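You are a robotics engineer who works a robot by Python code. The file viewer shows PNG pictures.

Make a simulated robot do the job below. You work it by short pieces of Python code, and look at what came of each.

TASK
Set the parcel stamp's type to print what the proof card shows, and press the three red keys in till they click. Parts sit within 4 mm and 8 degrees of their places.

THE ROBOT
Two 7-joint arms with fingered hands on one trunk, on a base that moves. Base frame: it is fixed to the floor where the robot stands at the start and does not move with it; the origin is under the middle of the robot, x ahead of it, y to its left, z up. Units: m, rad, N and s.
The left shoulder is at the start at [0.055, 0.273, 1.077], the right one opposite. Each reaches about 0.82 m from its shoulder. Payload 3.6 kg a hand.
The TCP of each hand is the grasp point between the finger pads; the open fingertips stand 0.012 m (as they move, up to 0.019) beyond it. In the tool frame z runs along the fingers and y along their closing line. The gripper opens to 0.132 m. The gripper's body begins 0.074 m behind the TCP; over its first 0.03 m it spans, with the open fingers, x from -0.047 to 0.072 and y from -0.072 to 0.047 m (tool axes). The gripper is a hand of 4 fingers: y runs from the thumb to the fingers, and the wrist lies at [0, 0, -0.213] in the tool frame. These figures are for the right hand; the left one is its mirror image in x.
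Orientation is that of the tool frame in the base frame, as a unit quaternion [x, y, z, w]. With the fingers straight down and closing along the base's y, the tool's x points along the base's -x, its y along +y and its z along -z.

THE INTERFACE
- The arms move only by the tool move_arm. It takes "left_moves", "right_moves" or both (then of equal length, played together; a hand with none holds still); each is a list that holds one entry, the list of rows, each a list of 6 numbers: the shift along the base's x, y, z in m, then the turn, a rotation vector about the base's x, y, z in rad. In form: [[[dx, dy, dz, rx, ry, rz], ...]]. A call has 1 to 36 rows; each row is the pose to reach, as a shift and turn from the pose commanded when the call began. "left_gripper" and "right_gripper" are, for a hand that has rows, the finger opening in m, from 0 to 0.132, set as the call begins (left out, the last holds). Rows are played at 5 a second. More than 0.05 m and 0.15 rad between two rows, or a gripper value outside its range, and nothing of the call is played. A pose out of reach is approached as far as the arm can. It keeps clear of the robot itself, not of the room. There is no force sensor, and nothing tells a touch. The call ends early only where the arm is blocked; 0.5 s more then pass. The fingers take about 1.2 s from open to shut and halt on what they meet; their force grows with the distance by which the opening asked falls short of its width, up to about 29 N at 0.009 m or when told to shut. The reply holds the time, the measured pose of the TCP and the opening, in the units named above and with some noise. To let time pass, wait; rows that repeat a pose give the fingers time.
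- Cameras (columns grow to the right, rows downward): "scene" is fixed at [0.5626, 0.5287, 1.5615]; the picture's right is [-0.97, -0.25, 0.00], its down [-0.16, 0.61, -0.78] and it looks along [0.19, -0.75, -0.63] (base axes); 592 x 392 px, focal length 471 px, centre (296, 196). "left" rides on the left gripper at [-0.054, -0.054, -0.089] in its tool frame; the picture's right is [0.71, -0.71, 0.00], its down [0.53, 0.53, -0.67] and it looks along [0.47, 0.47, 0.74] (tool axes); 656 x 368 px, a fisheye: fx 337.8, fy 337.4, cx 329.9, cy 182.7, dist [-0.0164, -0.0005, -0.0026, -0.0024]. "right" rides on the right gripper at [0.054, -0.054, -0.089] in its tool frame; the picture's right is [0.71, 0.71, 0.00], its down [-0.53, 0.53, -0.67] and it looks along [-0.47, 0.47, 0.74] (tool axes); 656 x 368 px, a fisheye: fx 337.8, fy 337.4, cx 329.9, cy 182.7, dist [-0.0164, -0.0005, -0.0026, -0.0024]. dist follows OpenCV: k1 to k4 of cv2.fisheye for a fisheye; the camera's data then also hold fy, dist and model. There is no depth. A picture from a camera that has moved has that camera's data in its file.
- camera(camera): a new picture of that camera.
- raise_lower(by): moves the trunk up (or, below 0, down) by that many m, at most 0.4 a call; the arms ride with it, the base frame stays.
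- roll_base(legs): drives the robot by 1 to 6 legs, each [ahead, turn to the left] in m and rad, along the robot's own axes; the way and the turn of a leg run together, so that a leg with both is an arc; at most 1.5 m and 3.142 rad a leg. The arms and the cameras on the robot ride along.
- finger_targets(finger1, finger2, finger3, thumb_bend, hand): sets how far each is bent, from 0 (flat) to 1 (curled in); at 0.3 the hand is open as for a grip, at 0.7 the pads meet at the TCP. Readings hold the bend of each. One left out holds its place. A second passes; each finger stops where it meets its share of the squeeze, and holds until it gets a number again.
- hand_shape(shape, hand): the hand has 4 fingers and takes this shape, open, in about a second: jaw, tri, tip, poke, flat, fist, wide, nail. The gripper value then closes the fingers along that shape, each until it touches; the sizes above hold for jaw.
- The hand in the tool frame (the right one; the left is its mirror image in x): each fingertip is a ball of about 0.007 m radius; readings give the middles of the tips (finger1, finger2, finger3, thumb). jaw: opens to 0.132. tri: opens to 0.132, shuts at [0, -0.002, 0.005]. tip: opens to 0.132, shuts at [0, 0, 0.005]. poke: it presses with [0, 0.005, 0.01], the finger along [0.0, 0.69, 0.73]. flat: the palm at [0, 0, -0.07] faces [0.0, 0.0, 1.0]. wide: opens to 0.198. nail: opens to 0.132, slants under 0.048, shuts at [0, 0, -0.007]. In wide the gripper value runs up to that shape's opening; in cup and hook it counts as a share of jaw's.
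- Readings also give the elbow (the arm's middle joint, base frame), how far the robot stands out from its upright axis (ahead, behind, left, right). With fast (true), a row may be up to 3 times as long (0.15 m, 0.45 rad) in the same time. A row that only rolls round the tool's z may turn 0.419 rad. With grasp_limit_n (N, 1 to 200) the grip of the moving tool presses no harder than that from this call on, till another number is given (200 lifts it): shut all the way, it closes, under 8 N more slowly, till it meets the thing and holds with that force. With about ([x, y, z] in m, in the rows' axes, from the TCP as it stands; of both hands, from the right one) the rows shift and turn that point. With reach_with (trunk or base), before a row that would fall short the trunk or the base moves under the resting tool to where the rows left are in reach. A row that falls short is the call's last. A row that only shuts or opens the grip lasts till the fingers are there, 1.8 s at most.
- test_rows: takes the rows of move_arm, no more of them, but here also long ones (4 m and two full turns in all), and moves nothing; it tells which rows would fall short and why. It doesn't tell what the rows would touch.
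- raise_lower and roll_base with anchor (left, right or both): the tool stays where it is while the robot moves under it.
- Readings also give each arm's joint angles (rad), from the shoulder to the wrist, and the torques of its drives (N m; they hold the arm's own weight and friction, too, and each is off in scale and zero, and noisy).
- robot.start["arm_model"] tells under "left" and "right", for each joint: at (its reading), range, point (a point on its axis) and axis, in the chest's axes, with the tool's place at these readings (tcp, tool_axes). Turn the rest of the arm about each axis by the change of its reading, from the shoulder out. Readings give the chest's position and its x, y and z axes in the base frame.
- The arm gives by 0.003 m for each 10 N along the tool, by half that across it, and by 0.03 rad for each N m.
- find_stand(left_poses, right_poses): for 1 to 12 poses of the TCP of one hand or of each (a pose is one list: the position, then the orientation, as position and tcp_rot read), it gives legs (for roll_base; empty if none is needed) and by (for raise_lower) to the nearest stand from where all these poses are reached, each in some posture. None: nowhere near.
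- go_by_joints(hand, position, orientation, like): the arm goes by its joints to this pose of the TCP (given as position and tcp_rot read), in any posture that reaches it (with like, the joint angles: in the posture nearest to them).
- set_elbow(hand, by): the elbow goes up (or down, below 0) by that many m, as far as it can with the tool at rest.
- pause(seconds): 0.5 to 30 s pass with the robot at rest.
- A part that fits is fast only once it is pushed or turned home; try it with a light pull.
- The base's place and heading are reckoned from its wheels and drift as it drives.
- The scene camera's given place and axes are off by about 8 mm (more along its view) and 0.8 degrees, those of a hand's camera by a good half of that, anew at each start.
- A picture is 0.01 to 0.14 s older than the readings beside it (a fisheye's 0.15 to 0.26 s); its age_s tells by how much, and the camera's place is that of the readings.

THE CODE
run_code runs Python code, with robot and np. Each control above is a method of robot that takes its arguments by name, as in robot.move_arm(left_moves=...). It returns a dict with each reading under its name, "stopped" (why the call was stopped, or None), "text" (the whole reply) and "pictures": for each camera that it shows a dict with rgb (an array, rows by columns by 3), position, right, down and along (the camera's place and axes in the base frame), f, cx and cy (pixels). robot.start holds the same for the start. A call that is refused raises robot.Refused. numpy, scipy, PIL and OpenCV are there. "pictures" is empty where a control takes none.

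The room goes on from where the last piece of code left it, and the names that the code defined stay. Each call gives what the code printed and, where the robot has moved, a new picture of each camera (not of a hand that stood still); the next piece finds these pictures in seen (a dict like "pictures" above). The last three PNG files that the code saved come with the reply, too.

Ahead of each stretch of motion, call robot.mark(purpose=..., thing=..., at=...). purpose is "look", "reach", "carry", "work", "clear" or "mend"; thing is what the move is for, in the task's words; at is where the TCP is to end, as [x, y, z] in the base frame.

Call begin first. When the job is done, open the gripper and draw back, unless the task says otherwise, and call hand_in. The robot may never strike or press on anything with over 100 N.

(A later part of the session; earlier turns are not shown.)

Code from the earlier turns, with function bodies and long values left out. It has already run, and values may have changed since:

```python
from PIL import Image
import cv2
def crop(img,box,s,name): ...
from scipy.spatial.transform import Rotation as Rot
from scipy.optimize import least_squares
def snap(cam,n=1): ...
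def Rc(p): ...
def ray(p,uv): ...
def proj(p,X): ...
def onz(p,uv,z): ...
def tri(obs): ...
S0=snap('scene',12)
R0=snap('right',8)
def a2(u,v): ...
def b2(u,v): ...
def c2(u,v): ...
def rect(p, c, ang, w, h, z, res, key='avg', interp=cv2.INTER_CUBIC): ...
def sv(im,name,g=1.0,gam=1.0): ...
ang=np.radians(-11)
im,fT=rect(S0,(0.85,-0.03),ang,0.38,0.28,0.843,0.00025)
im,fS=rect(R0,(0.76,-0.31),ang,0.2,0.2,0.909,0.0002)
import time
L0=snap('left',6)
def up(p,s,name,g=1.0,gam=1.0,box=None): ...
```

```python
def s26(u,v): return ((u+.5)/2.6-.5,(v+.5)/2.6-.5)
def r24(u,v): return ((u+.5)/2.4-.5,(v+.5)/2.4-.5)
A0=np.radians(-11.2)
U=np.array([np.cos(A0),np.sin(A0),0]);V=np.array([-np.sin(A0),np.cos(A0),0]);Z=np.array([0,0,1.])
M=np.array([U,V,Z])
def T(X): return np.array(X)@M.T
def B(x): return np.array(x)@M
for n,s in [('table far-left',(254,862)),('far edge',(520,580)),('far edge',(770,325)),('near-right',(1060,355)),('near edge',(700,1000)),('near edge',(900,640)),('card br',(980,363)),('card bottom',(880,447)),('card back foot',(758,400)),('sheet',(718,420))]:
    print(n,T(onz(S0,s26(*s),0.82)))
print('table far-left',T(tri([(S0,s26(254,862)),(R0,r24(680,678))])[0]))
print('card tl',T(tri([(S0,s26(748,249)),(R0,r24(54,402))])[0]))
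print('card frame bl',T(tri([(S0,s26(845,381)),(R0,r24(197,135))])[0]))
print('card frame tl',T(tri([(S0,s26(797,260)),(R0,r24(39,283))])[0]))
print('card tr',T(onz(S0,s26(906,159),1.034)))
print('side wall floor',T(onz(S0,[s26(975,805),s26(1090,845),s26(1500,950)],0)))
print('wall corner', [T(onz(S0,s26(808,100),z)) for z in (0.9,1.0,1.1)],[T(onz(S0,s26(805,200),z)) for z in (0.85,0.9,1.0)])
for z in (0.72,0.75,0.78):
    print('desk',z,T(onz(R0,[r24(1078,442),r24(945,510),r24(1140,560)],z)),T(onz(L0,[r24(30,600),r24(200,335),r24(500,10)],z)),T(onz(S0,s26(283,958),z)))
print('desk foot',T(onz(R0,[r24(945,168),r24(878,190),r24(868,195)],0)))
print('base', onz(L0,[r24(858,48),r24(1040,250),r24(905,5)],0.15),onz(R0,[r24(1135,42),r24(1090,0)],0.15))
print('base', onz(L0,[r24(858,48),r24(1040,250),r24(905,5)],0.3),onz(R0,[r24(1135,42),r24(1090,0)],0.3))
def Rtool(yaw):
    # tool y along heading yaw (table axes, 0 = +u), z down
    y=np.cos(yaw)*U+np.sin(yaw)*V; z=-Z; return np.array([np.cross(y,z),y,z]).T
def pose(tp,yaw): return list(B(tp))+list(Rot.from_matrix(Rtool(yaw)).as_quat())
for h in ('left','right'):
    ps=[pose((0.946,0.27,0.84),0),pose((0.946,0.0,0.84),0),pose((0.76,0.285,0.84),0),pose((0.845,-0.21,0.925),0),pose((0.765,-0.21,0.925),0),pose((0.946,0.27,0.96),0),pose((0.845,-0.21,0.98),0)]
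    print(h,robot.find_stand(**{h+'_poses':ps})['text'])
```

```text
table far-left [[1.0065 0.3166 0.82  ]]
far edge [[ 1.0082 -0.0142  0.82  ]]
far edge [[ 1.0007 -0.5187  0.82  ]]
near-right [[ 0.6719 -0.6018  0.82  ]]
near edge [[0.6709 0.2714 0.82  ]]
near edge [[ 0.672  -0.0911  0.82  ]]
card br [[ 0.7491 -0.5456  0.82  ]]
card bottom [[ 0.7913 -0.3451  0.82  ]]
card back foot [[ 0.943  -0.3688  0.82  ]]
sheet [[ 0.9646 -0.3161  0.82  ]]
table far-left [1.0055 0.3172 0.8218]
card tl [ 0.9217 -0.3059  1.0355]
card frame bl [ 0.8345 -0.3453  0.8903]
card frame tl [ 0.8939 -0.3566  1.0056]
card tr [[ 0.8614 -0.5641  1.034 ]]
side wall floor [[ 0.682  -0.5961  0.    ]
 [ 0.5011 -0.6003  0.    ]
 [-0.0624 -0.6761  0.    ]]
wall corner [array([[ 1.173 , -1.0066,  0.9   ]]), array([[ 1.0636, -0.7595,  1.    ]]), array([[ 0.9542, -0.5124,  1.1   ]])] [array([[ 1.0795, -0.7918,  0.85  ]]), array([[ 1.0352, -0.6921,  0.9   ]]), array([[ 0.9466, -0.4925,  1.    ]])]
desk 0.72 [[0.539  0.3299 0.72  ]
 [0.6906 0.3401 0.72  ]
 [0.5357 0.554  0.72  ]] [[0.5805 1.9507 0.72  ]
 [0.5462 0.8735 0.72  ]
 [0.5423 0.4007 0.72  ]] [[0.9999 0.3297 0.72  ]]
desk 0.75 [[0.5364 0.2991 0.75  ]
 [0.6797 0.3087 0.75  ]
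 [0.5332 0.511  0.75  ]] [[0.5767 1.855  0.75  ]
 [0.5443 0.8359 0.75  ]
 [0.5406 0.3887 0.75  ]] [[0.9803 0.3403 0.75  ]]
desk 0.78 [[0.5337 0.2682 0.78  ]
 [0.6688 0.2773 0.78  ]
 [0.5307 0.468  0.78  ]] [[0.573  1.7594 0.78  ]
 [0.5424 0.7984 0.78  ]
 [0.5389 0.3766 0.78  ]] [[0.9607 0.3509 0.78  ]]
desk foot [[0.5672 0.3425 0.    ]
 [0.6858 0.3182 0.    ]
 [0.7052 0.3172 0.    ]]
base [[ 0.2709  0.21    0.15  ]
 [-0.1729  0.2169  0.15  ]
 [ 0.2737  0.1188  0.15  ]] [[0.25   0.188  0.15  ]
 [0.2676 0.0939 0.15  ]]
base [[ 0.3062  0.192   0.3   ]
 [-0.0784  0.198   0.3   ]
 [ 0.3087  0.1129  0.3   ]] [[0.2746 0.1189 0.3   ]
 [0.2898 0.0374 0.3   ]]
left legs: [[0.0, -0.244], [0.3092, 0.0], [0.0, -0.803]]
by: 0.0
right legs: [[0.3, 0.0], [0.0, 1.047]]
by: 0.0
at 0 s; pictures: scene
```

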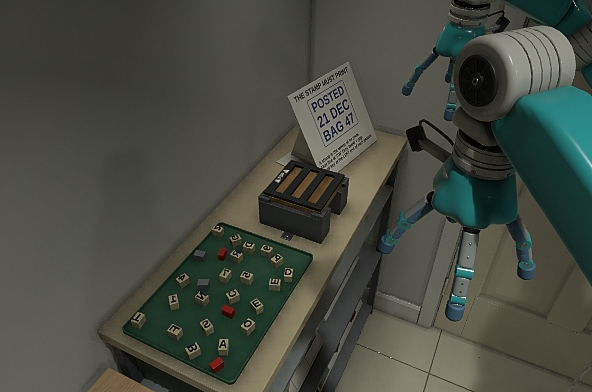

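```python
AM=robot.start['arm_model']
def fk(h,q,full=False):
    m=AM[h]; R=np.eye(3); t=np.zeros(3); pts=[];axs=[]
    for i in range(7):
        a=np.array(m['axis'][i]);a=a/np.linalg.norm(a);p=np.array(m['point'][i])
        pts.append(R@p+t);axs.append(R@a)
        Ri=Rot.from_rotvec(a*(q[i]-m['at'][i])).as_matrix()
        t=t+R@(p-Ri@p); R=R@Ri
    Pt=R@np.array(m['tcp'])+t; Rt=R@np.array(m['tool_axes']).T
    return (Pt,Rt,np.array(pts),np.array(axs)) if full else (Pt,Rt)
CH0=np.array([0.0138,0.0014,1.0483]); CR0=np.array(robot.start['chest axes']).T
def chest(c,hd,dz=0):
    # c: table axes, hd: heading in table axes -> chest pose in base frame
    Rz=Rot.from_rotvec([0,0,hd+A0]).as_matrix()
    return B([c[0],c[1],0])+Rz@CH0+[0,0,dz],Rz@CR0
def ik(h,Pw,Rw,ch,q0,wq=0.02):
    cp,cR=ch; Pc=cR.T@(Pw-cp); Rcx=cR.T@Rw; rg=np.array(AM[h]['range']); mid=rg.mean(1);hw=(rg[:,1]-rg[:,0])/2
    def f(q):
        P_,R_=fk(h,q); return np.r_[(P_-Pc)*10,Rot.from_matrix(R_@Rcx.T).as_rotvec()*3,wq*((q-mid)/hw)**3,0.005*(q-q0)]
    s=least_squares(f,np.clip(q0,rg[:,0]+1e-3,rg[:,1]-1e-3),bounds=(rg[:,0],rg[:,1]))
    return s.x,np.linalg.norm(s.fun[:6])
qs=np.array(robot.start['right_joint angles'])
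tg=[('T',(0.946,0.27,0.84)),('2',(0.946,0.0,0.84)),('key3',(0.76,0.285,0.84)),('D',(0.745,0.05,0.84)),('s1',(0.845,-0.21,0.925)),('s3',(0.765,-0.21,0.925)),('s3hi',(0.765,-0.11,0.98))]
for c,hd,dz in [((0.30,0.06),71,0),((0.30,0.08),55,0),((0.30,0.08),55,0.1),((0.30,0.12),45,0.1)]:
    ch=chest(c,np.radians(hd),dz); print(c,hd,dz)
    for n,t in tg:
        q,e=ik('right',B(t),Rtool(0),ch,qs); el=T(ch[0]+ch[1]@fk('right',q,True)[2][3])
        print('  ',n,np.round(q,2),round(e,3),np.round(el,2))
```

```text
(0.3, 0.06) 71 0
   T [ 1.3   1.72 -1.45  1.68  1.79 -1.28  1.45] 0.0 [ 0.88 -0.    1.13]
   2 [ 1.02  2.43 -1.67  2.03  1.98 -0.93  0.89] 0.0 [ 0.78 -0.17  1.22]
   key3 [ 1.45  1.61 -1.48  2.22  1.66 -1.29  2.14] 0.0 [0.88 0.04 1.13]
   D [ 2.04  2.57 -2.18  2.51  1.57 -1.54  1.57] 0.561 [ 0.78 -0.21  1.07]
   s1 [ 0.4   2.57 -1.98  1.82  2.86 -0.82 -0.35] 0.9 [ 0.75 -0.12  1.28]
   s3 [ 0.28  2.57 -2.05  2.17  2.86 -0.47 -0.4 ] 1.251 [ 0.75 -0.1   1.29]
   s3hi [ 1.84  2.57 -1.3   2.51  2.17 -2.01  1.64] 1.369 [ 0.76 -0.22  1.12]
(0.3, 0.08) 55 0
   T [ 1.49  1.27 -1.5   1.42  1.77 -1.37  1.39] 0.0 [ 0.87 -0.    1.11]
   2 [ 1.19  2.04 -1.49  1.93  1.83 -1.15  1.06] 0.0 [ 0.79 -0.22  1.16]
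   key3 [ 1.61  1.21 -1.56  1.98  1.69 -1.3   2.04] 0.0 [0.86 0.02 1.13]
   D [ 2.41  2.05 -2.57  2.51  1.55 -1.32  1.77] 0.221 [ 0.8  -0.22  1.13]
   s1 [ 1.02  2.57 -1.57  1.95  2.12 -1.22  0.43] 0.577 [ 0.66 -0.28  1.23]
   s3 [ 0.96  2.57 -1.57  2.17  2.04 -1.16  0.62] 1.113 [ 0.66 -0.27  1.24]
   s3hi [ 2.06  2.57 -1.49  2.44  2.03 -2.01  1.31] 0.361 [ 0.68 -0.32  1.09]
(0.3, 0.08) 55 0.1
   T [ 1.26  1.17 -1.43  1.34  1.64 -1.23  1.39] 0.0 [0.87 0.01 1.15]
   2 [ 0.92  1.88 -1.49  1.87  1.73 -0.88  1.11] 0.0 [ 0.82 -0.19  1.23]
   key3 [ 1.31  1.1  -1.47  1.91  1.44 -1.25  2.06] 0.0 [0.86 0.03 1.15]
   D [ 1.89  1.69 -2.57  2.51  1.07 -0.84  2.16] 0.022 [ 0.84 -0.13  1.26]
   s1 [ 0.7   2.57 -1.74  2.16  2.17 -0.62  0.33] 0.0 [ 0.67 -0.25  1.36]
   s3 [ 0.18  2.57 -1.65  2.38  2.86 -0.2  -0.35] 0.243 [ 0.7  -0.18  1.39]
   s3hi [ 1.22  2.57 -1.57  2.51  1.8  -1.16  1.1 ] 0.396 [ 0.66 -0.29  1.31]
(0.3, 0.12) 45 0.1
   T [ 1.33  0.97 -1.44  1.21  1.63 -1.27  1.29] 0.0 [0.84 0.01 1.14]
   2 [ 1.    1.7  -1.42  1.76  1.68 -1.02  1.05] 0.0 [ 0.8 -0.2  1.2]
   key3 [ 1.38  0.96 -1.5   1.85  1.45 -1.26  1.97] 0.0 [0.84 0.02 1.14]
   D [ 0.8   1.66 -1.21  2.47  1.23 -1.15  1.89] 0.0 [ 0.8  -0.2   1.18]
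   s1 [ 0.98  2.42 -1.68  2.08  1.95 -0.86  0.48] 0.0 [ 0.63 -0.29  1.32]
   s3 [ 0.54  2.57 -1.57  2.33  2.08 -0.51  0.38] 0.062 [ 0.62 -0.24  1.38]
   s3hi [ 1.3   2.55 -1.54  2.5   1.81 -1.18  0.97] 0.001 [ 0.59 -0.32  1.3 ]
at 0 s; pictures: none, as the robot has not moved
```

```python
def margin(h,q):
    rg=np.array(AM[h]['range']); m=np.minimum(q-rg[:,0],rg[:,1]-q); m[3]=min(rg[3,1]-q[3],q[3]-0.45); return m[:6].min()
res=[]
tg2=[tg[0],tg[1],tg[2],tg[3],tg[4],tg[5],tg[6],('Thi',(0.93,0.27,0.96))]
t0=time.time()
for h,cands in (('right',[((cu,cv),hd,dz) for cu in (0.30,0.33) for cv in (0.08,0.14,0.2) for hd in (25,35,45) for dz in (0.05,0.15)]),
                ('left',[((cu,cv),hd,dz) for cu in (0.27,0.32) for cv in (-0.05,-0.12,-0.2) for hd in (-10,-20,-30) for dz in (0.05,0.15)])):
    q0=np.array(robot.start[h+'_joint angles'])
    for c,hd,dz in cands:
        ch=chest(c,np.radians(hd),dz); ms=[]
        for n,t in tg2:
            q,e=ik(h,B(t),Rtool(0),ch,q0); ms.append(margin(h,q)-e*3)
        res.append((min(ms),h,c,hd,dz,np.round(ms,2)))
res.sort(key=lambda r:-r[0])
for h in ('right','left'):
    for r in [r for r in res if r[1]==h][:8]: print(r)
print(time.time()-t0)
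```

```text
(np.float64(0.20225210164042512), 'right', (0.3, 0.2), 25, 0.05, array([0.43, 0.73, 0.73, 0.2 , 0.54, 0.3 , 0.3 , 0.49]))
(np.float64(0.195463560108279), 'right', (0.3, 0.2), 25, 0.15, array([0.2 , 0.86, 0.76, 0.34, 0.66, 0.44, 0.26, 0.56]))
(np.float64(0.16450224749345657), 'right', (0.3, 0.2), 35, 0.15, array([0.66, 0.97, 0.69, 0.19, 0.42, 0.25, 0.16, 0.66]))
(np.float64(0.14971047531812523), 'right', (0.33, 0.2), 25, 0.15, array([0.47, 0.89, 0.74, 0.24, 0.59, 0.34, 0.15, 0.64]))
(np.float64(0.1476926875561947), 'right', (0.33, 0.14), 25, 0.05, array([0.32, 0.73, 0.72, 0.18, 0.5 , 0.21, 0.15, 0.46]))
(np.float64(0.12061554381809411), 'right', (0.3, 0.08), 35, 0.05, array([0.15, 0.75, 0.71, 0.22, 0.41, 0.14, 0.12, 0.33]))
(np.float64(0.09767218303295228), 'right', (0.3, 0.14), 35, 0.15, array([0.38, 0.93, 0.76, 0.25, 0.47, 0.26, 0.1 , 0.63]))
(np.float64(0.096096900867924), 'right', (0.33, 0.2), 25, 0.05, array([0.64, 0.75, 0.69, 0.1 , 0.45, 0.21, 0.19, 0.52]))
(np.float64(0.43301623957878815), 'left', (0.32, -0.12), -10, 0.15, array([0.48, 0.43, 0.62, 0.51, 0.52, 0.74, 0.73, 0.65]))
(np.float64(0.40976876920335314), 'left', (0.27, -0.05), -30, 0.15, array([0.77, 0.66, 0.46, 0.41, 0.63, 0.75, 0.69, 0.76]))
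(np.float64(0.3938873092609514), 'left', (0.32, -0.05), -20, 0.15, array([0.86, 0.65, 0.39, 0.42, 0.52, 0.75, 0.73, 0.72]))
(np.float64(0.3847738363201507), 'left', (0.27, -0.12), -20, 0.15, array([0.38, 0.43, 0.67, 0.51, 0.6 , 0.75, 0.71, 0.66]))
(np.float64(0.38386604726945006), 'left', (0.32, -0.12), -10, 0.05, array([0.65, 0.61, 0.5 , 0.38, 0.57, 0.66, 0.62, 0.48]))
(np.float64(0.38362594081587853), 'left', (0.27, -0.12), -20, 0.05, array([0.56, 0.61, 0.56, 0.38, 0.58, 0.65, 0.59, 0.47]))
(np.float64(0.34172503830262835), 'left', (0.27, -0.12), -30, 0.15, array([0.64, 0.78, 0.58, 0.34, 0.74, 0.77, 0.5 , 0.78]))
(np.float64(0.3304495748060098), 'left', (0.32, -0.12), -20, 0.15, array([0.76, 0.8 , 0.49, 0.33, 0.74, 0.77, 0.54, 0.73]))
83.12332916259766
at 0 s; pictures: none, as the robot has not moved
```

```python
q0=np.array(robot.start['left_joint angles'])
tg3=tg2+[('s1hi',(0.845,-0.21,1.0)),('Dhi',(0.745,0.05,0.98))]
for dz in (0.0,0.1,0.15):
    ch=chest((0.30,-0.03),np.radians(-22),dz); print(dz)
    for n,t in tg3:
        q,e=ik('left',B(t),Rtool(0),ch,q0); el=T(ch[0]+ch[1]@fk('left',q,True)[2][3])
        print('  ',n,np.round(q,2),round(e,3),np.round(el,2),round(margin('left',q),2))
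ch=chest((0.30,-0.03),np.radians(-22),0.1)
P_,R_,pts,_=fk('right',qs,True); print(T(ch[0]+pts@ch[1].T),T(ch[0]+ch[1]@P_))
P_,R_,pts,_=fk('left',q0,True); print(T(ch[0]+pts@ch[1].T),T(ch[0]+ch[1]@P_))
```

```text
0.0
   T [ 1.36  1.47 -1.43  1.41 -1.37  1.36 -2.55] 0.0 [0.7  0.4  1.11] 0.64
   2 [ 1.62  0.86 -1.56  1.16 -1.35  1.39 -2.15] 0.0 [0.77 0.22 1.1 ] 0.62
   key3 [ 1.19  1.96 -1.36  2.24 -1.43  1.19 -2.22] 0.0 [0.58 0.48 1.16] 0.28
   D [ 1.61  1.23 -1.54  2.18 -1.49  1.3  -1.5 ] 0.0 [0.74 0.33 1.13] 0.34
   s1 [ 1.9   0.34 -1.58  0.8  -1.18  1.53 -1.94] 0.0 [0.72 0.05 1.14] 0.35
   s3 [ 1.95  0.44 -1.58  1.23 -1.17  1.43 -1.63] 0.0 [0.72 0.07 1.17] 0.57
   s3hi [ 2.02  0.79 -1.56  1.6  -1.11  1.47 -1.59] 0.0 [0.73 0.18 1.21] 0.54
   Thi [ 1.69  1.56 -1.53  1.43 -1.28  1.59 -2.54] 0.0 [0.68 0.41 1.16] 0.41
   s1hi [ 2.02  0.3  -1.6   0.63 -1.09  1.66 -2.03] 0.0 [0.7  0.03 1.17] 0.18
   Dhi [ 1.96  1.31 -1.51  2.09 -1.14  1.5  -1.61] 0.0 [0.71 0.34 1.2 ] 0.42
0.1
   T [ 1.15  1.36 -1.39  1.34 -1.44  1.19 -2.55] 0.0 [0.71 0.4  1.16] 0.81
   2 [ 1.44  0.76 -1.53  1.08 -1.46  1.26 -2.17] 0.0 [0.77 0.21 1.14] 0.63
   key3 [ 0.96  1.79 -1.41  2.17 -1.67  0.98 -2.11] 0.0 [0.61 0.47 1.22] 0.35
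   D [ 1.38  1.12 -1.58  2.1  -1.75  1.2  -1.45] 0.0 [0.75 0.32 1.16] 0.41
   s1 [ 1.72  0.29 -1.57  0.84 -1.32  1.4  -1.9 ] 0.0 [0.73 0.05 1.18] 0.39
   s3 [ 1.77  0.38 -1.59  1.25 -1.34  1.32 -1.58] 0.0 [0.73 0.07 1.2 ] 0.69
   s3hi [ 1.83  0.75 -1.58  1.68 -1.31  1.34 -1.51] 0.0 [0.75 0.17 1.25] 0.67
   Thi [ 1.4   1.53 -1.44  1.5  -1.35  1.39 -2.51] 0.0 [0.68 0.41 1.22] 0.62
   s1hi [ 1.86  0.33 -1.58  0.83 -1.21  1.49 -1.92] 0.0 [0.72 0.05 1.23] 0.38
   Dhi [ 1.71  1.26 -1.53  2.17 -1.39  1.35 -1.53] 0.0 [0.73 0.33 1.25] 0.34
0.15
   T [ 1.06  1.27 -1.38  1.25 -1.47  1.12 -2.57] 0.0 [0.71 0.39 1.18] 0.8
   2 [ 1.35  0.69 -1.52  0.98 -1.5   1.2  -2.21] 0.0 [0.76 0.2  1.16] 0.53
   key3 [ 0.88  1.68 -1.45  2.09 -1.79  0.9  -2.06] 0.0 [0.63 0.47 1.24] 0.42
   D [ 1.28  1.05 -1.6   2.03 -1.86  1.15 -1.45] 0.0 [0.75 0.31 1.18] 0.49
   s1 [ 1.63  0.24 -1.57  0.78 -1.38  1.34 -1.92] 0.0 [0.72 0.04 1.2 ] 0.33
   s3 [ 1.67  0.34 -1.6   1.22 -1.42  1.27 -1.58] 0.0 [0.73 0.07 1.22] 0.73
   s3hi [ 1.73  0.71 -1.59  1.68 -1.41  1.29 -1.48] 0.0 [0.76 0.17 1.27] 0.72
   Thi [ 1.28  1.49 -1.41  1.49 -1.4   1.29 -2.5 ] 0.0 [0.69 0.41 1.25] 0.71
   s1hi [ 1.77  0.31 -1.57  0.84 -1.28  1.42 -1.91] 0.0 [0.72 0.05 1.25] 0.39
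   Dhi [ 1.59  1.22 -1.55  2.17 -1.52  1.29 -1.49] 0.0 [0.74 0.33 1.27] 0.34
[[ 0.2504 -0.2399  1.1482]
 [ 0.2455 -0.301   1.1777]
 [ 0.2827 -0.3676  1.232 ]
 [ 0.392  -0.5059  1.3642]
 [ 0.4733 -0.5111  1.4163]
 [ 0.6447 -0.4666  1.4997]
 [ 0.6447 -0.4666  1.4448]] [ 0.6448 -0.4665  1.2869]
[[ 0.4112  0.158   1.1482]
 [ 0.4501  0.2054  1.1779]
 [ 0.5249  0.1969  1.2334]
 [ 0.6936  0.1488  1.3667]
 [ 0.7404  0.082   1.4186]
 [ 0.7915 -0.0875  1.5023]
 [ 0.7915 -0.0875  1.4473]] [ 0.7915 -0.0877  1.2894]
at 0 s; pictures: none, as the robot has not moved
```

```python
robot.mark(purpose='reach',thing='type in the tray',at=[0.78,-0.24,1.19])
r=robot.hand_shape(shape='tip',hand='left')
print(r['left_fingertips'],r['left_bend'],r['left_finger_gap'])
def ease(n): 
    s=np.arange(1,n+1)/n; return s*s*(3-2*s)*0.5+0.5*s
d=np.array([-0.04,0.05,-0.13]); n=6
rows=[list(d*s)+[0,0,0] for s in ease(n)]
r=robot.move_arm(right_moves=[rows],left_moves=[[[0,0,0,0,0,0]]*n],left_gripper=0.036)
print(r['text'])
S1=snap('scene',6); L1=snap('left',4)
up(S1,5,'a.png',1.3,0.8,(360,90,592,340)); up(L1,2.4,'b.png',1.3,0.8)
```

```text
[[-0.094, -0.0004, -0.0076], [-0.0004, 0.0732, 0.0049], [0.0941, -0.0001, -0.0078], [0.0002, -0.0728, 0.0054]] [0.08, 0.3, 0.08, 0.23] 0.1318
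t: 3.4
left_position: [0.4818, 0.1284, 1.1885]
left_tcp_rot: [0.0, 1.0, 0.0, -0.001]
left_finger_gap: 0.0329
left_shape: tip
left_bend: [0.05, 0.61, 0.05, 0.6]
left_fingertips: [[-0.0961, -0.0002, -0.0101], [0.0, 0.0215, 0.0045], [0.0958, -0.0005, -0.0099], [-0.0003, -0.0227, 0.0049]]
left_joint angles: [2.229, 0.709, -1.335, 1.0, -1.072, 2.012, -0.674]
left_joint torques: [14.07, 5.68, 4.0, -1.77, -0.02, -0.31, -0.13]
left_elbow: [0.2995, 0.311, 1.2671]
right_position: [0.4468, -0.2271, 1.0559]
right_tcp_rot: [0.0, 1.0, 0.001, -0.001]
right_finger_gap: 0.1319
right_shape: jaw
right_bend: [0.3, 0.3, 0.3, 0.3]
right_fingertips: [[0.0718, -0.0002, 0.0051], [0.0, 0.0717, 0.0058], [-0.0726, -0.0003, 0.0047], [0.0008, -0.0732, 0.0043]]
right_joint angles: [2.122, 1.161, -1.576, 1.703, 2.119, -1.635, -0.616]
right_joint torques: [12.66, 1.05, 3.35, -3.35, 0.02, -0.09, 0.06]
right_elbow: [0.2625, -0.4464, 1.2368]
left joints allow a turn about the tool's z of: [2.269, -4.014]
right joints allow a turn about the tool's z of: [4.014, -2.443]
trunk travel left (down, up): [-0.325, 0.351]
robot x, y, heading: [0.0032, -0.0023, 0.002]
stands out: [0.587, 0.25, 0.377, 0.52]
chest position: [0.0168, -0.0009, 1.0486]
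chest axes: [[0.9969, 0.0, -0.0785], [0.0, 1.0, 0.0], [0.0785, 0.0, 0.9969]]
at 3 s; pictures: scene, right, left, a.png, b.png
```

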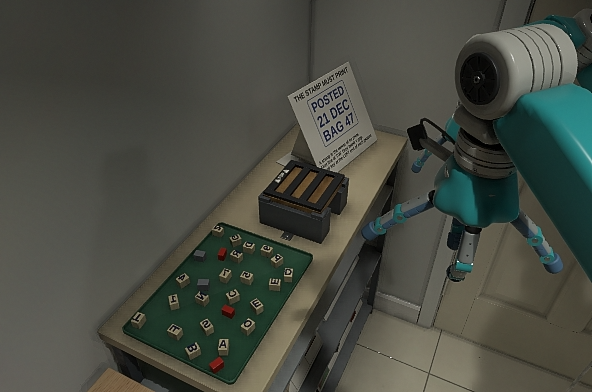

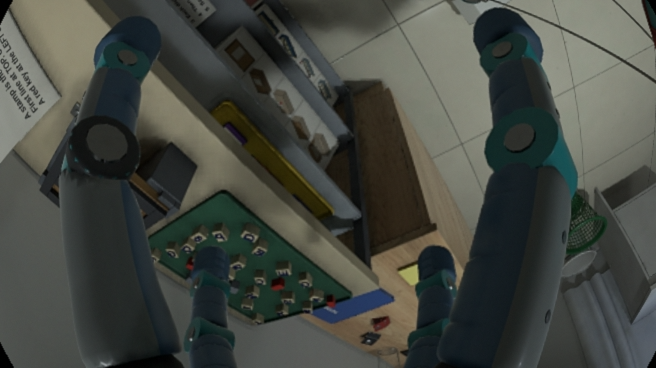

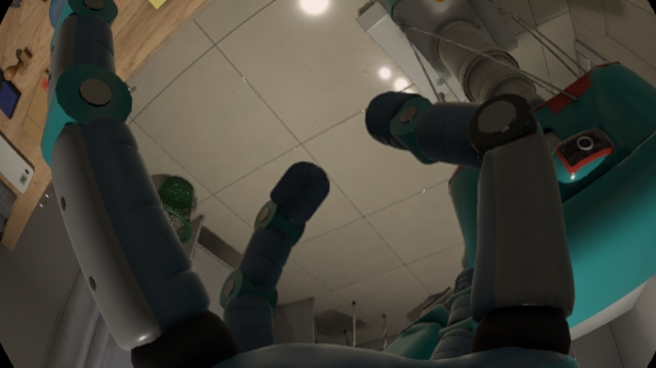

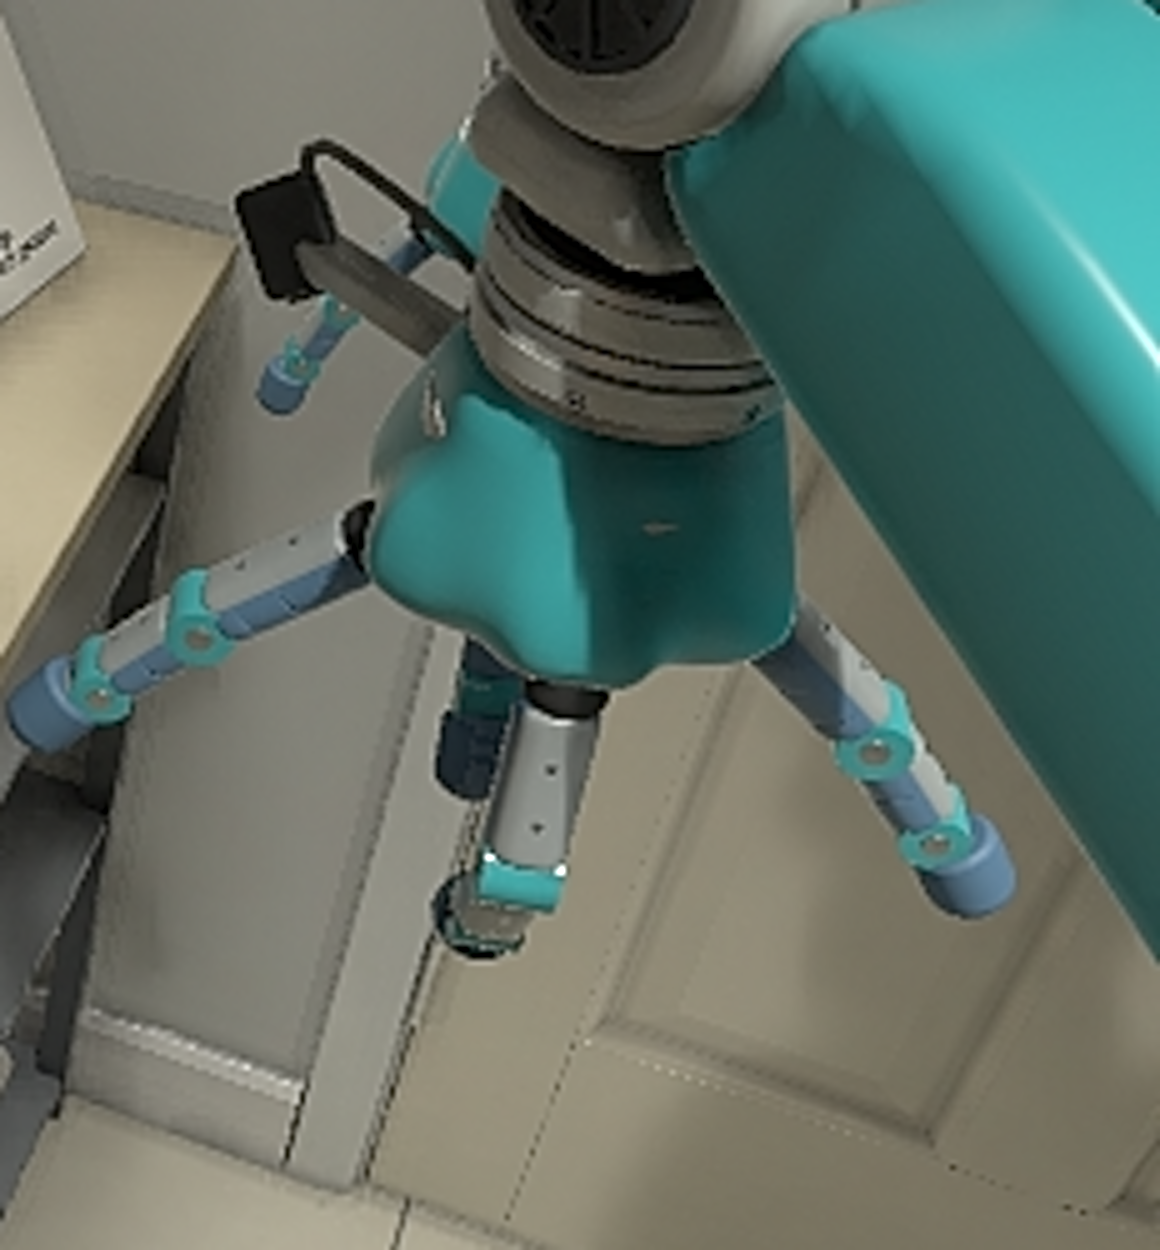

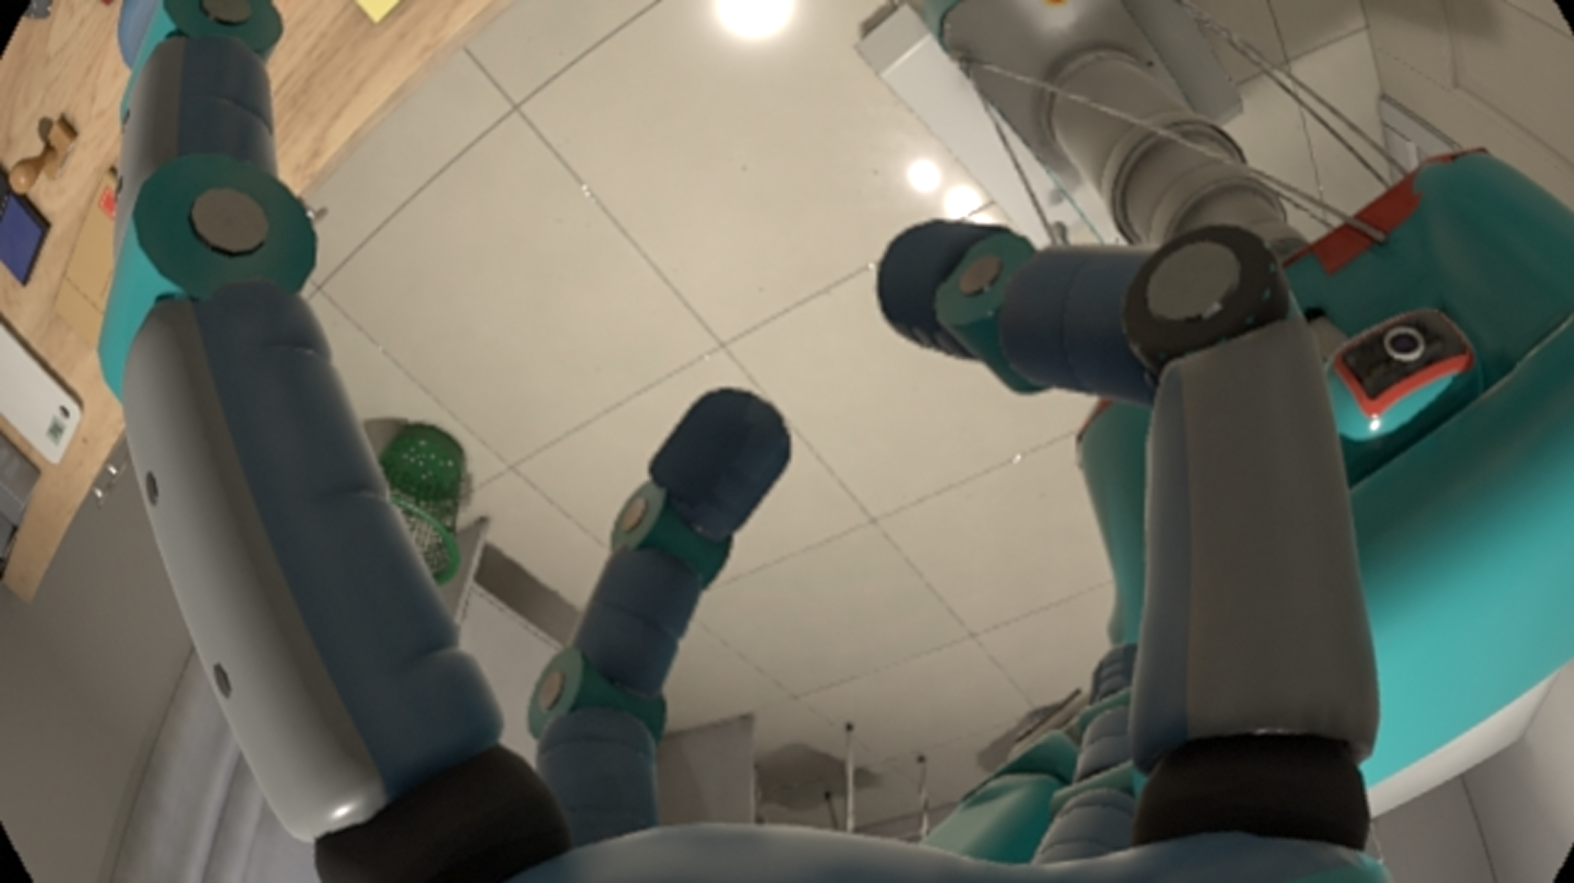

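```python
def toolpose(r,h='left'):
    return np.array(r[h+'_position']),Rot.from_quat(r[h+'_tcp_rot']).as_matrix()
Pt,Rt=toolpose(L1['r'])
CAMP=Rt.T@(L1['position']-Pt); CAMR=Rt.T@Rc(L1); print(CAMP,CAMR)
pt=dict(L1); pt['position']=np.array([-0.054,-0.054,-0.089]); pt['right'],pt['down'],pt['along']=CAMR.T
def onx(uv,x):
    d=ray(pt,uv)[0]; return pt['position']+d*(x-pt['position'][0])/d[0]
for n,uv in [('f2 pip',(552,690)),('f2 dip',(635,515)),('th pip',(1193,280)),('th dip',(980,275))]:
    print(n,onx(r24(*uv),-0.007))
print('tips',(proj(pt,[[0,0.0215,0.0045],[0,-0.0227,0.0049],[0,0,0]])+.5)*2.4)
print(onx(r24(742,432),0),onx(r24(700,480),0),onx(r24(935,282),0))
r=robot.set_elbow(hand='right',by=0.09)
print(r['text'])
```

```text
Traceback (most recent call last):
  File "code10", line 4, in <module>
    Pt,Rt=toolpose(L1['r'])
          ~~~~~~~~^^^^^^^^^
  File "code10", line 3, in toolpose
    return np.array(r[h+'_position']),Rot.from_quat(r[h+'_tcp_rot']).as_matrix()
                    ~^^^^^^^^^^^^^^^
KeyError: 'left_position'
at 3 s; pictures: none, as the robot has not moved
```

```python
print({k:v for k,v in L1['r'].items() if k!='pictures'})
ps=[robot.camera(camera='left')['pictures']['left'] for i in range(6)]
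for p in ps: print(p['position'],p['right'],p['along'],p['age_s'])
Pt,Rt=toolpose(r)
CAMP=Rt.T@(L1['position']-Pt); CAMR=Rt.T@Rc(L1); print(CAMP,CAMR)
pt=dict(L1); pt['position']=np.array([-0.054,-0.054,-0.089]); pt['right'],pt['down'],pt['along']=CAMR.T
def onx(uv,x):
    d=ray(pt,uv)[0]; return pt['position']+d*(x-pt['position'][0])/d[0]
for n,uv in [('f2 pip',(552,690)),('f2 dip',(635,515)),('th pip',(1193,280)),('th dip',(980,275))]:
    print(n,onx(r24(*uv),-0.007))
print('tips',(proj(pt,[[0,0.0215,0.0045],[0,-0.0227,0.0049],[0,0,0]])+.5)*2.4)
print(onx(r24(742,432),0),onx(r24(700,480),0),onx(r24(935,282),0))
r=robot.set_elbow(hand='right',by=0.09)
print(r['text'])
```

```text
{'stopped': None, 'text': 'taken', 'taken': ''}
[0.5349 0.0759 1.2774] [-0.7067 -0.7076  0.0015] [-0.4742  0.4721 -0.7431] 0.229
[0.5349 0.0759 1.2774] [-0.7067 -0.7076  0.0015] [-0.4742  0.4721 -0.7431] 0.229
[0.5349 0.0759 1.2774] [-0.7067 -0.7076  0.0015] [-0.4742  0.4721 -0.7431] 0.229
[0.5349 0.0759 1.2774] [-0.7067 -0.7076  0.0015] [-0.4742  0.4721 -0.7431] 0.229
[0.5349 0.0759 1.2774] [-0.7067 -0.7076  0.0015] [-0.4742  0.4721 -0.7431] 0.229
[0.5349 0.0759 1.2774] [-0.7067 -0.7076  0.0015] [-0.4742  0.4721 -0.7431] 0.229
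[-0.0529 -0.0525 -0.089 ] [[ 0.7067  0.5264  0.4728]
 [-0.7075  0.5259  0.4721]
 [-0.0001 -0.6681  0.7441]]
f2 pip [-0.007   0.0428 -0.0309]
f2 dip [-0.007   0.0272 -0.0056]
th pip [-0.007  -0.056  -0.0329]
th dip [-0.007  -0.037  -0.0108]
tips [[698.8106 474.5361]
 [908.8536 310.578 ]
 [792.5928 421.4397]]
[0.     0.0111 0.0065] [0.     0.0208 0.0027] [ 0.     -0.0278  0.0066]
t: 4.8
left_position: [0.4811, 0.1284, 1.188]
left_tcp_rot: [0.0, 1.0, 0.0, -0.001]
left_finger_gap: 0.0352
left_shape: tip
left_bend: [0.05, 0.59, 0.05, 0.6]
left_fingertips: [[-0.0961, -0.0002, -0.0101], [-0.0006, 0.0242, 0.0049], [0.0962, 0.0001, -0.0088], [0.0003, -0.0241, 0.0051]]
left_joint angles: [2.229, 0.709, -1.335, 0.998, -1.072, 2.014, -0.675]
left_joint torques: [15.26, 4.93, 4.16, -1.94, -0.05, -0.17, -0.19]
left_elbow: [0.3009, 0.3115, 1.267]
right_position: [0.4471, -0.226, 1.0562]
right_tcp_rot: [0.0, 1.0, 0.001, 0.0]
right_finger_gap: 0.1319
right_shape: jaw
right_bend: [0.3, 0.3, 0.3, 0.3]
right_fingertips: [[0.0718, -0.0002, 0.0051], [0.0, 0.0717, 0.0058], [-0.0726, -0.0003, 0.0047], [0.0008, -0.0732, 0.0043]]
right_joint angles: [2.618, 1.005, -2.327, 1.693, 2.482, -1.307, -0.906]
right_joint torques: [11.39, -0.36, 2.38, -5.73, 0.1, -0.14, 0.01]
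right_elbow: [0.2115, -0.3863, 1.3259]
trunk travel left (down, up): [-0.325, 0.351]
robot x, y, heading: [0.0032, -0.0023, 0.002]
stands out: [0.587, 0.25, 0.378, 0.464]
chest position: [0.0168, -0.0006, 1.0482]
chest axes: [[0.9969, 0.0, -0.0787], [0.0, 1.0, -0.0003], [0.0787, 0.0003, 0.9969]]
at 5 s; pictures: scene
```

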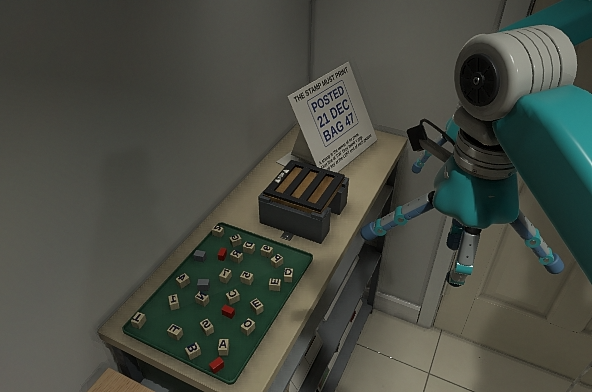

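```python
robot.mark(purpose='reach',thing='type in the tray',at=[0.77,-0.24,1.29])
r=robot.raise_lower(by=0.10)
print(r['stopped'],r['left_position'],r['right_position'],r['stands out'],r['chest position'])
r=robot.roll_base(legs=[[0.315,-0.58]])
print(r['text'])
print(T(r['left_position']),T(r['right_position']),T(r['right_elbow']))
```

```text
None [0.4816, 0.1282, 1.2876] [0.448, -0.2268, 1.1557] [0.588, 0.25, 0.37, 0.515] [0.0071, 0.0003, 1.1483]
t: 9.2
left_position: [0.7711, -0.2335, 1.289]
left_tcp_rot: [0.293, 0.956, 0.001, -0.001]
left_finger_gap: 0.0352
left_shape: tip
left_bend: [0.05, 0.59, 0.05, 0.6]
left_fingertips: [[-0.0951, 0.0005, -0.0097], [-0.0006, 0.0242, 0.0049], [0.0962, 0.0001, -0.0088], [0.0003, -0.0241, 0.0051]]
left_joint angles: [2.183, 0.667, -1.356, 0.93, -1.077, 2.011, -0.724]
left_joint torques: [14.25, 5.99, 4.15, -1.92, -0.07, -0.26, -0.11]
left_elbow: [0.711, 0.0144, 1.3659]
right_position: [0.5434, -0.5092, 1.156]
right_tcp_rot: [0.293, 0.956, 0.0, -0.001]
right_finger_gap: 0.1319
right_shape: jaw
right_bend: [0.3, 0.3, 0.3, 0.3]
right_fingertips: [[0.0718, -0.0002, 0.0051], [0.0, 0.0717, 0.0058], [-0.0726, -0.0003, 0.0047], [0.0008, -0.0732, 0.0043]]
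right_joint angles: [1.826, 1.096, -1.23, 1.656, 1.974, -1.803, -0.555]
right_joint torques: [13.78, 2.75, 3.56, -2.13, 0.01, -0.12, 0.07]
right_elbow: [0.2782, -0.5982, 1.2937]
trunk travel left (down, up): [-0.426, 0.25]
robot x, y, heading: [0.3005, -0.0724, -0.596]
stands out: [0.587, 0.253, 0.369, 0.516]
chest position: [0.3061, -0.0756, 1.1483]
chest axes: [[0.8281, -0.5599, -0.029], [0.5601, 0.8284, 0.0003], [0.0238, -0.0165, 0.9996]]
[ 0.8018 -0.0793  1.289 ] [ 0.632 -0.394  1.156] [ 0.3891 -0.5328  1.2937]
at 9 s; pictures: scene, right, left
```

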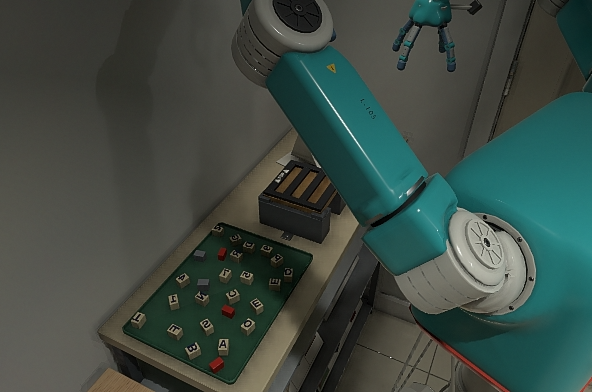

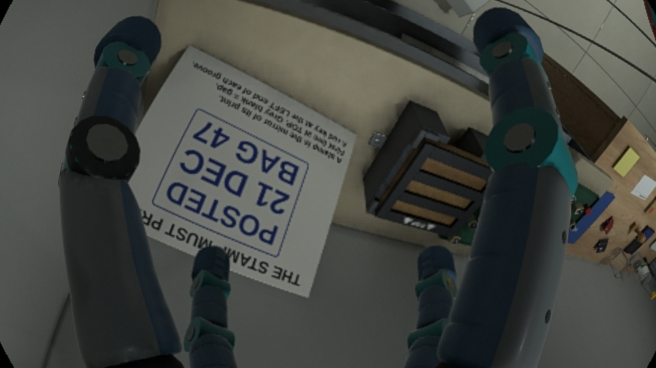

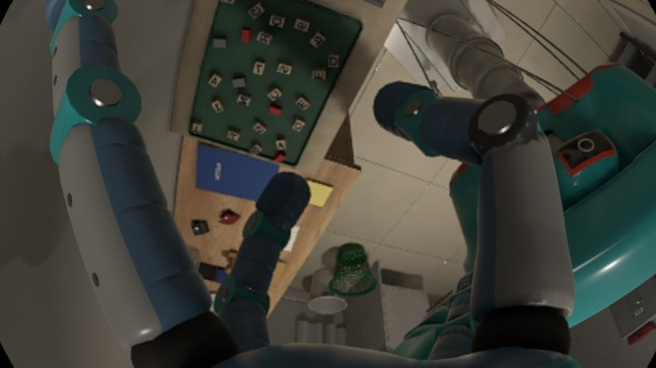

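```python
LOG=[]; SH={}
r_last=r
SH['L2']=snap('left',6); SH['R2']=snap('right',6); SH['S2']=snap('scene',6)
def yaw_of(R): 
    y=M@R[:,1]; return np.arctan2(y[1],y[0])
Pt,Rt=toolpose(r)
CMD={'p':T(Pt),'yaw':yaw_of(Rt),'tilt':np.zeros(3)}
print(CMD,np.degrees(CMD['yaw']), T(SH['L2']['position']-Rc(SH['L2'])@CAMR.T@np.array([-0.054,-0.054,-0.089])))
def Rfull(yaw,tilt): # tilt: rotation vector in tool axes
    return Rtool(yaw)@Rot.from_rotvec(tilt).as_matrix()
def send(poses,grip=None,**kw):
    # poses: list of (p_table, yaw, tilt)
    global r_last
    R0_=Rfull(CMD['yaw'],CMD['tilt']); rows=[]
    for p,yw,tl in poses:
        rows.append([float(x) for x in np.r_[B(np.array(p)-CMD['p']),Rot.from_matrix(Rfull(yw,tl)@R0_.T).as_rotvec()]])
    a=dict(left_moves=[rows],**kw)
    if grip is not None: a['left_gripper']=float(grip)
    r=robot.move_arm(**a); r_last=r
    CMD['p'],CMD['yaw'],CMD['tilt']=np.array(poses[-1][0],float),float(poses[-1][1]),np.array(poses[-1][2],float)
    Pt,Rt=toolpose(r); e=T(Pt)-CMD['p']; er=T(Rot.from_matrix(Rt@Rfull(CMD['yaw'],CMD['tilt']).T).as_rotvec())
    LOG.append(({k:v for k,v in r.items() if k!='pictures'},{k:np.copy(v) for k,v in CMD.items()}))
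    print('t',r['t'],'n',len(rows),'at',T(Pt),'err mm',np.round(e*1e3,1),'deg',np.round(np.degrees(er),2),'gap',r['left_finger_gap'],'STOP '+str(r['stopped']) if r['stopped'] else '')
    return r
def line(p,yaw=None,tilt=None,step=0.04,n=None):
    p=np.array(p,float); yaw=CMD['yaw'] if yaw is None else yaw; tilt=CMD['tilt'] if tilt is None else np.array(tilt,float)
    if n is None: n=max(1,int(np.ceil(1.25*max(np.linalg.norm(p-CMD['p'])/step,(abs(yaw-CMD['yaw'])+np.linalg.norm(tilt-CMD['tilt']))/0.14))))
    return [(CMD['p']+(p-CMD['p'])*s,CMD['yaw']+(yaw-CMD['yaw'])*s,CMD['tilt']+(tilt-CMD['tilt'])*s) for s in ease(n)]
def shot(name,n=4,cam='left'):
    p=snap(cam,n); p['cmd']={k:np.copy(v) for k,v in CMD.items()}; p['read']={k:v for k,v in r_last.items() if k!='pictures'}; SH[name]=p; return p
Pp=T(list(fT(1195,790))+[0.843]); print(Pp)
robot.mark(purpose='reach',thing='letter P',at=list(B([Pp[0],Pp[1],0.84])))
r=send(line((0.81,-0.03,1.10),np.radians(70)))
p=shot('L3',6); up(p,2.4,'a.png',1.3,0.8); print(T(p['position']-Rc(p)@CAMR.T@np.array([-0.054,-0.054,-0.089])))
print(r['text'])
```

```text
{'p': array([ 0.8018, -0.0793,  1.289 ]), 'yaw': np.float64(1.1714795644198475), 'tilt': array([0., 0., 0.])} 67.1208348270813 [ 0.8012 -0.0804  1.2889]
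[0.7825 0.0267 0.843 ]
t 11.8 n 7 at [ 0.8111 -0.0304  1.0995] err mm [ 1.1 -0.4 -0.5] deg [ 0.11 -0.01 -0.01] gap 0.0352 
[ 0.8111 -0.031   1.101 ]
t: 11.8
left_position: [0.7897, -0.1874, 1.0995]
left_tcp_rot: [0.269, 0.963, 0.001, 0.0]
left_finger_gap: 0.0352
left_shape: tip
left_bend: [0.05, 0.59, 0.05, 0.6]
left_fingertips: [[-0.0951, 0.0005, -0.0097], [-0.0006, 0.0242, 0.0049], [0.0962, 0.0001, -0.0088], [0.0003, -0.0241, 0.0051]]
left_joint angles: [1.948, 0.965, -1.552, 1.621, -1.121, 1.536, -0.506]
left_joint torques: [15.19, 4.51, 5.72, -1.75, 0.06, -0.21, -0.08]
left_elbow: [0.7749, 0.099, 1.3141]
right_position: [0.5437, -0.5091, 1.1557]
right_tcp_rot: [0.293, 0.956, 0.0, -0.001]
right_finger_gap: 0.1319
right_shape: jaw
right_bend: [0.3, 0.3, 0.3, 0.3]
right_fingertips: [[0.0718, -0.0002, 0.0051], [0.0, 0.0717, 0.0058], [-0.0726, -0.0003, 0.0047], [0.0008, -0.0732, 0.0043]]
right_joint angles: [1.824, 1.096, -1.23, 1.66, 1.974, -1.799, -0.555]
right_joint torques: [14.42, 2.67, 3.86, -2.73, 0.12, -0.21, 0.08]
right_elbow: [0.2761, -0.5975, 1.2934]
left joints allow a turn about the tool's z of: [2.618, -4.014]
trunk travel left (down, up): [-0.426, 0.25]
robot x, y, heading: [0.3005, -0.0724, -0.596]
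stands out: [0.576, 0.26, 0.48, 0.515]
chest position: [0.3071, -0.0758, 1.1493]
chest axes: [[0.828, -0.5599, -0.029], [0.5602, 0.8284, 0.0], [0.024, -0.0162, 0.9996]]
at 12 s; pictures: scene, left, a.png
```

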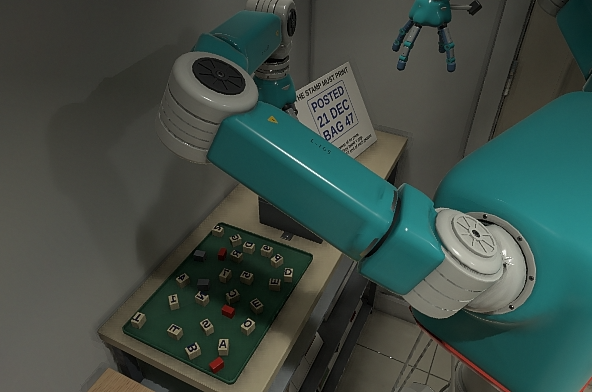

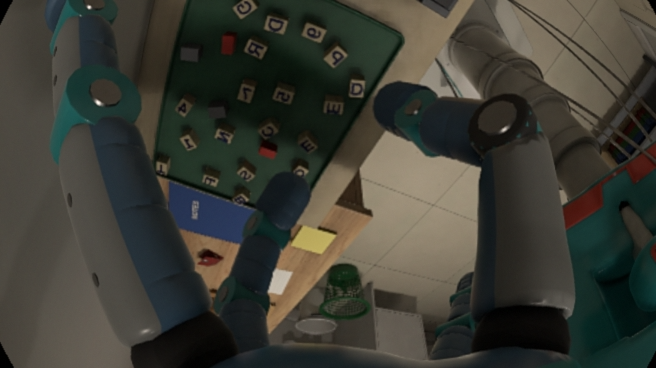

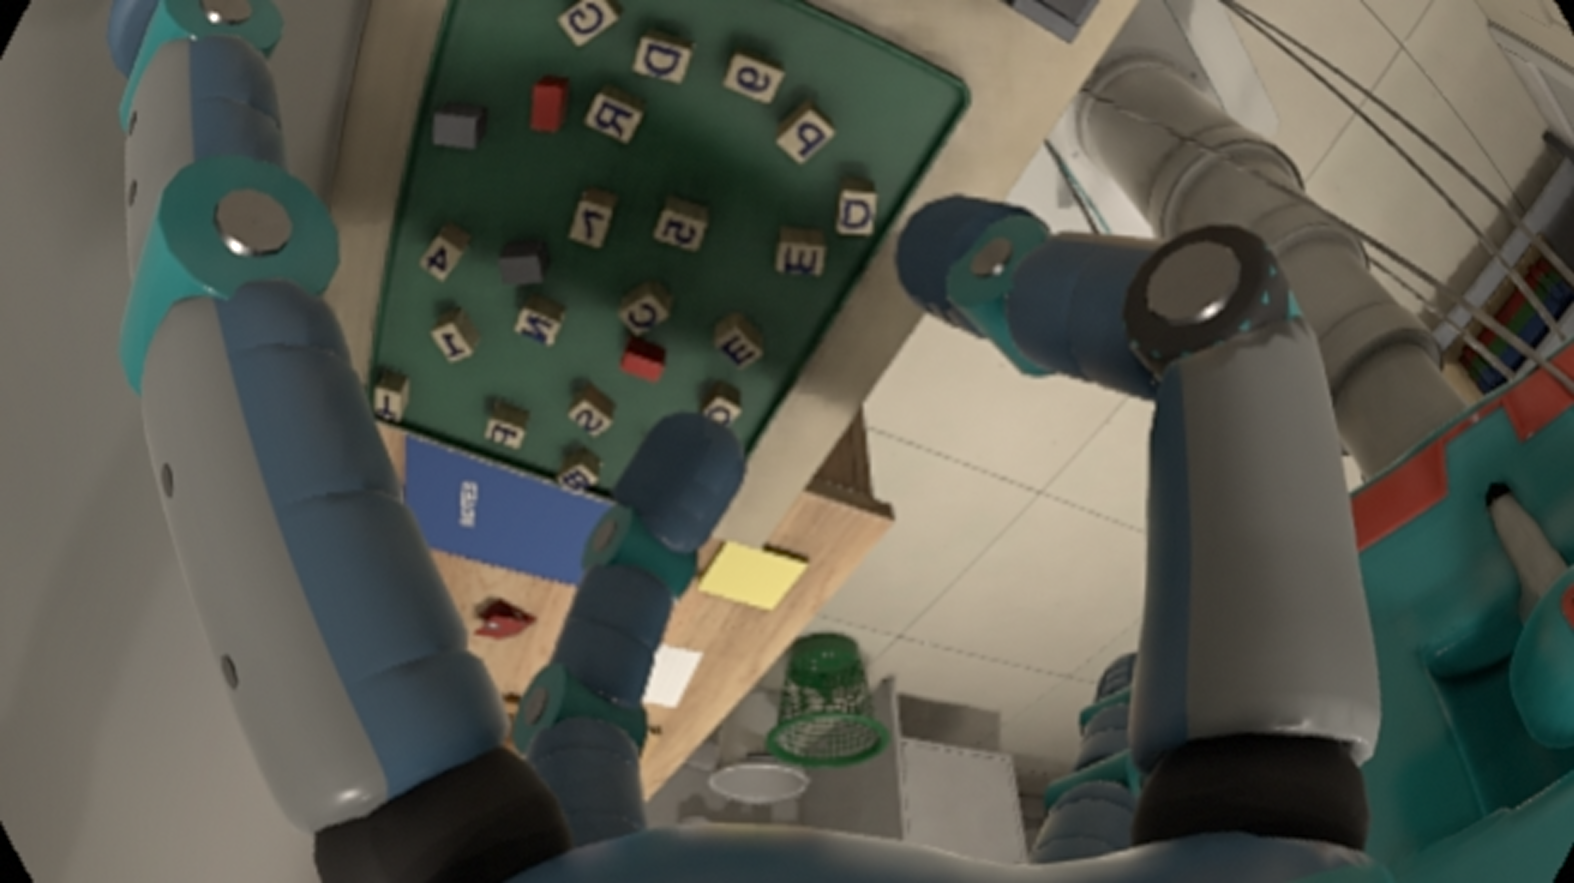

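```python
r=send(line((0.80,0.0,0.975),np.radians(71)))
p=shot('L4',6); up(p,2.4,'a.png',1.3,0.8); print(T(p['position']-Rc(p)@CAMR.T@np.array([-0.054,-0.054,-0.089])))
def trect(p,c,w,h,z,res,**k):
    im,f=rect(p,B([c[0],c[1],0]),A0,w,h,z,res,**k); return im,(lambda u,v:T(list(f(u,v))+[z]))
im,f3=trect(SH['L3'],(0.845,0.13),0.38,0.28,0.843,0.00025); sv(im,'b.png',1.5,0.8)
im,f4=trect(SH['L4'],(0.845,0.13),0.38,0.28,0.843,0.00025); sv(im,'c.png',1.5,0.8)
```

```text
t 13.2 n 5 at [0.7983 0.0014 0.9752] err mm [-1.7  1.4  0.2] deg [ 0.23 -0.02  0.18] gap 0.0352 
[0.7988 0.0009 0.977 ]
at 13 s; pictures: scene, left, a.png, b.png, c.png
```

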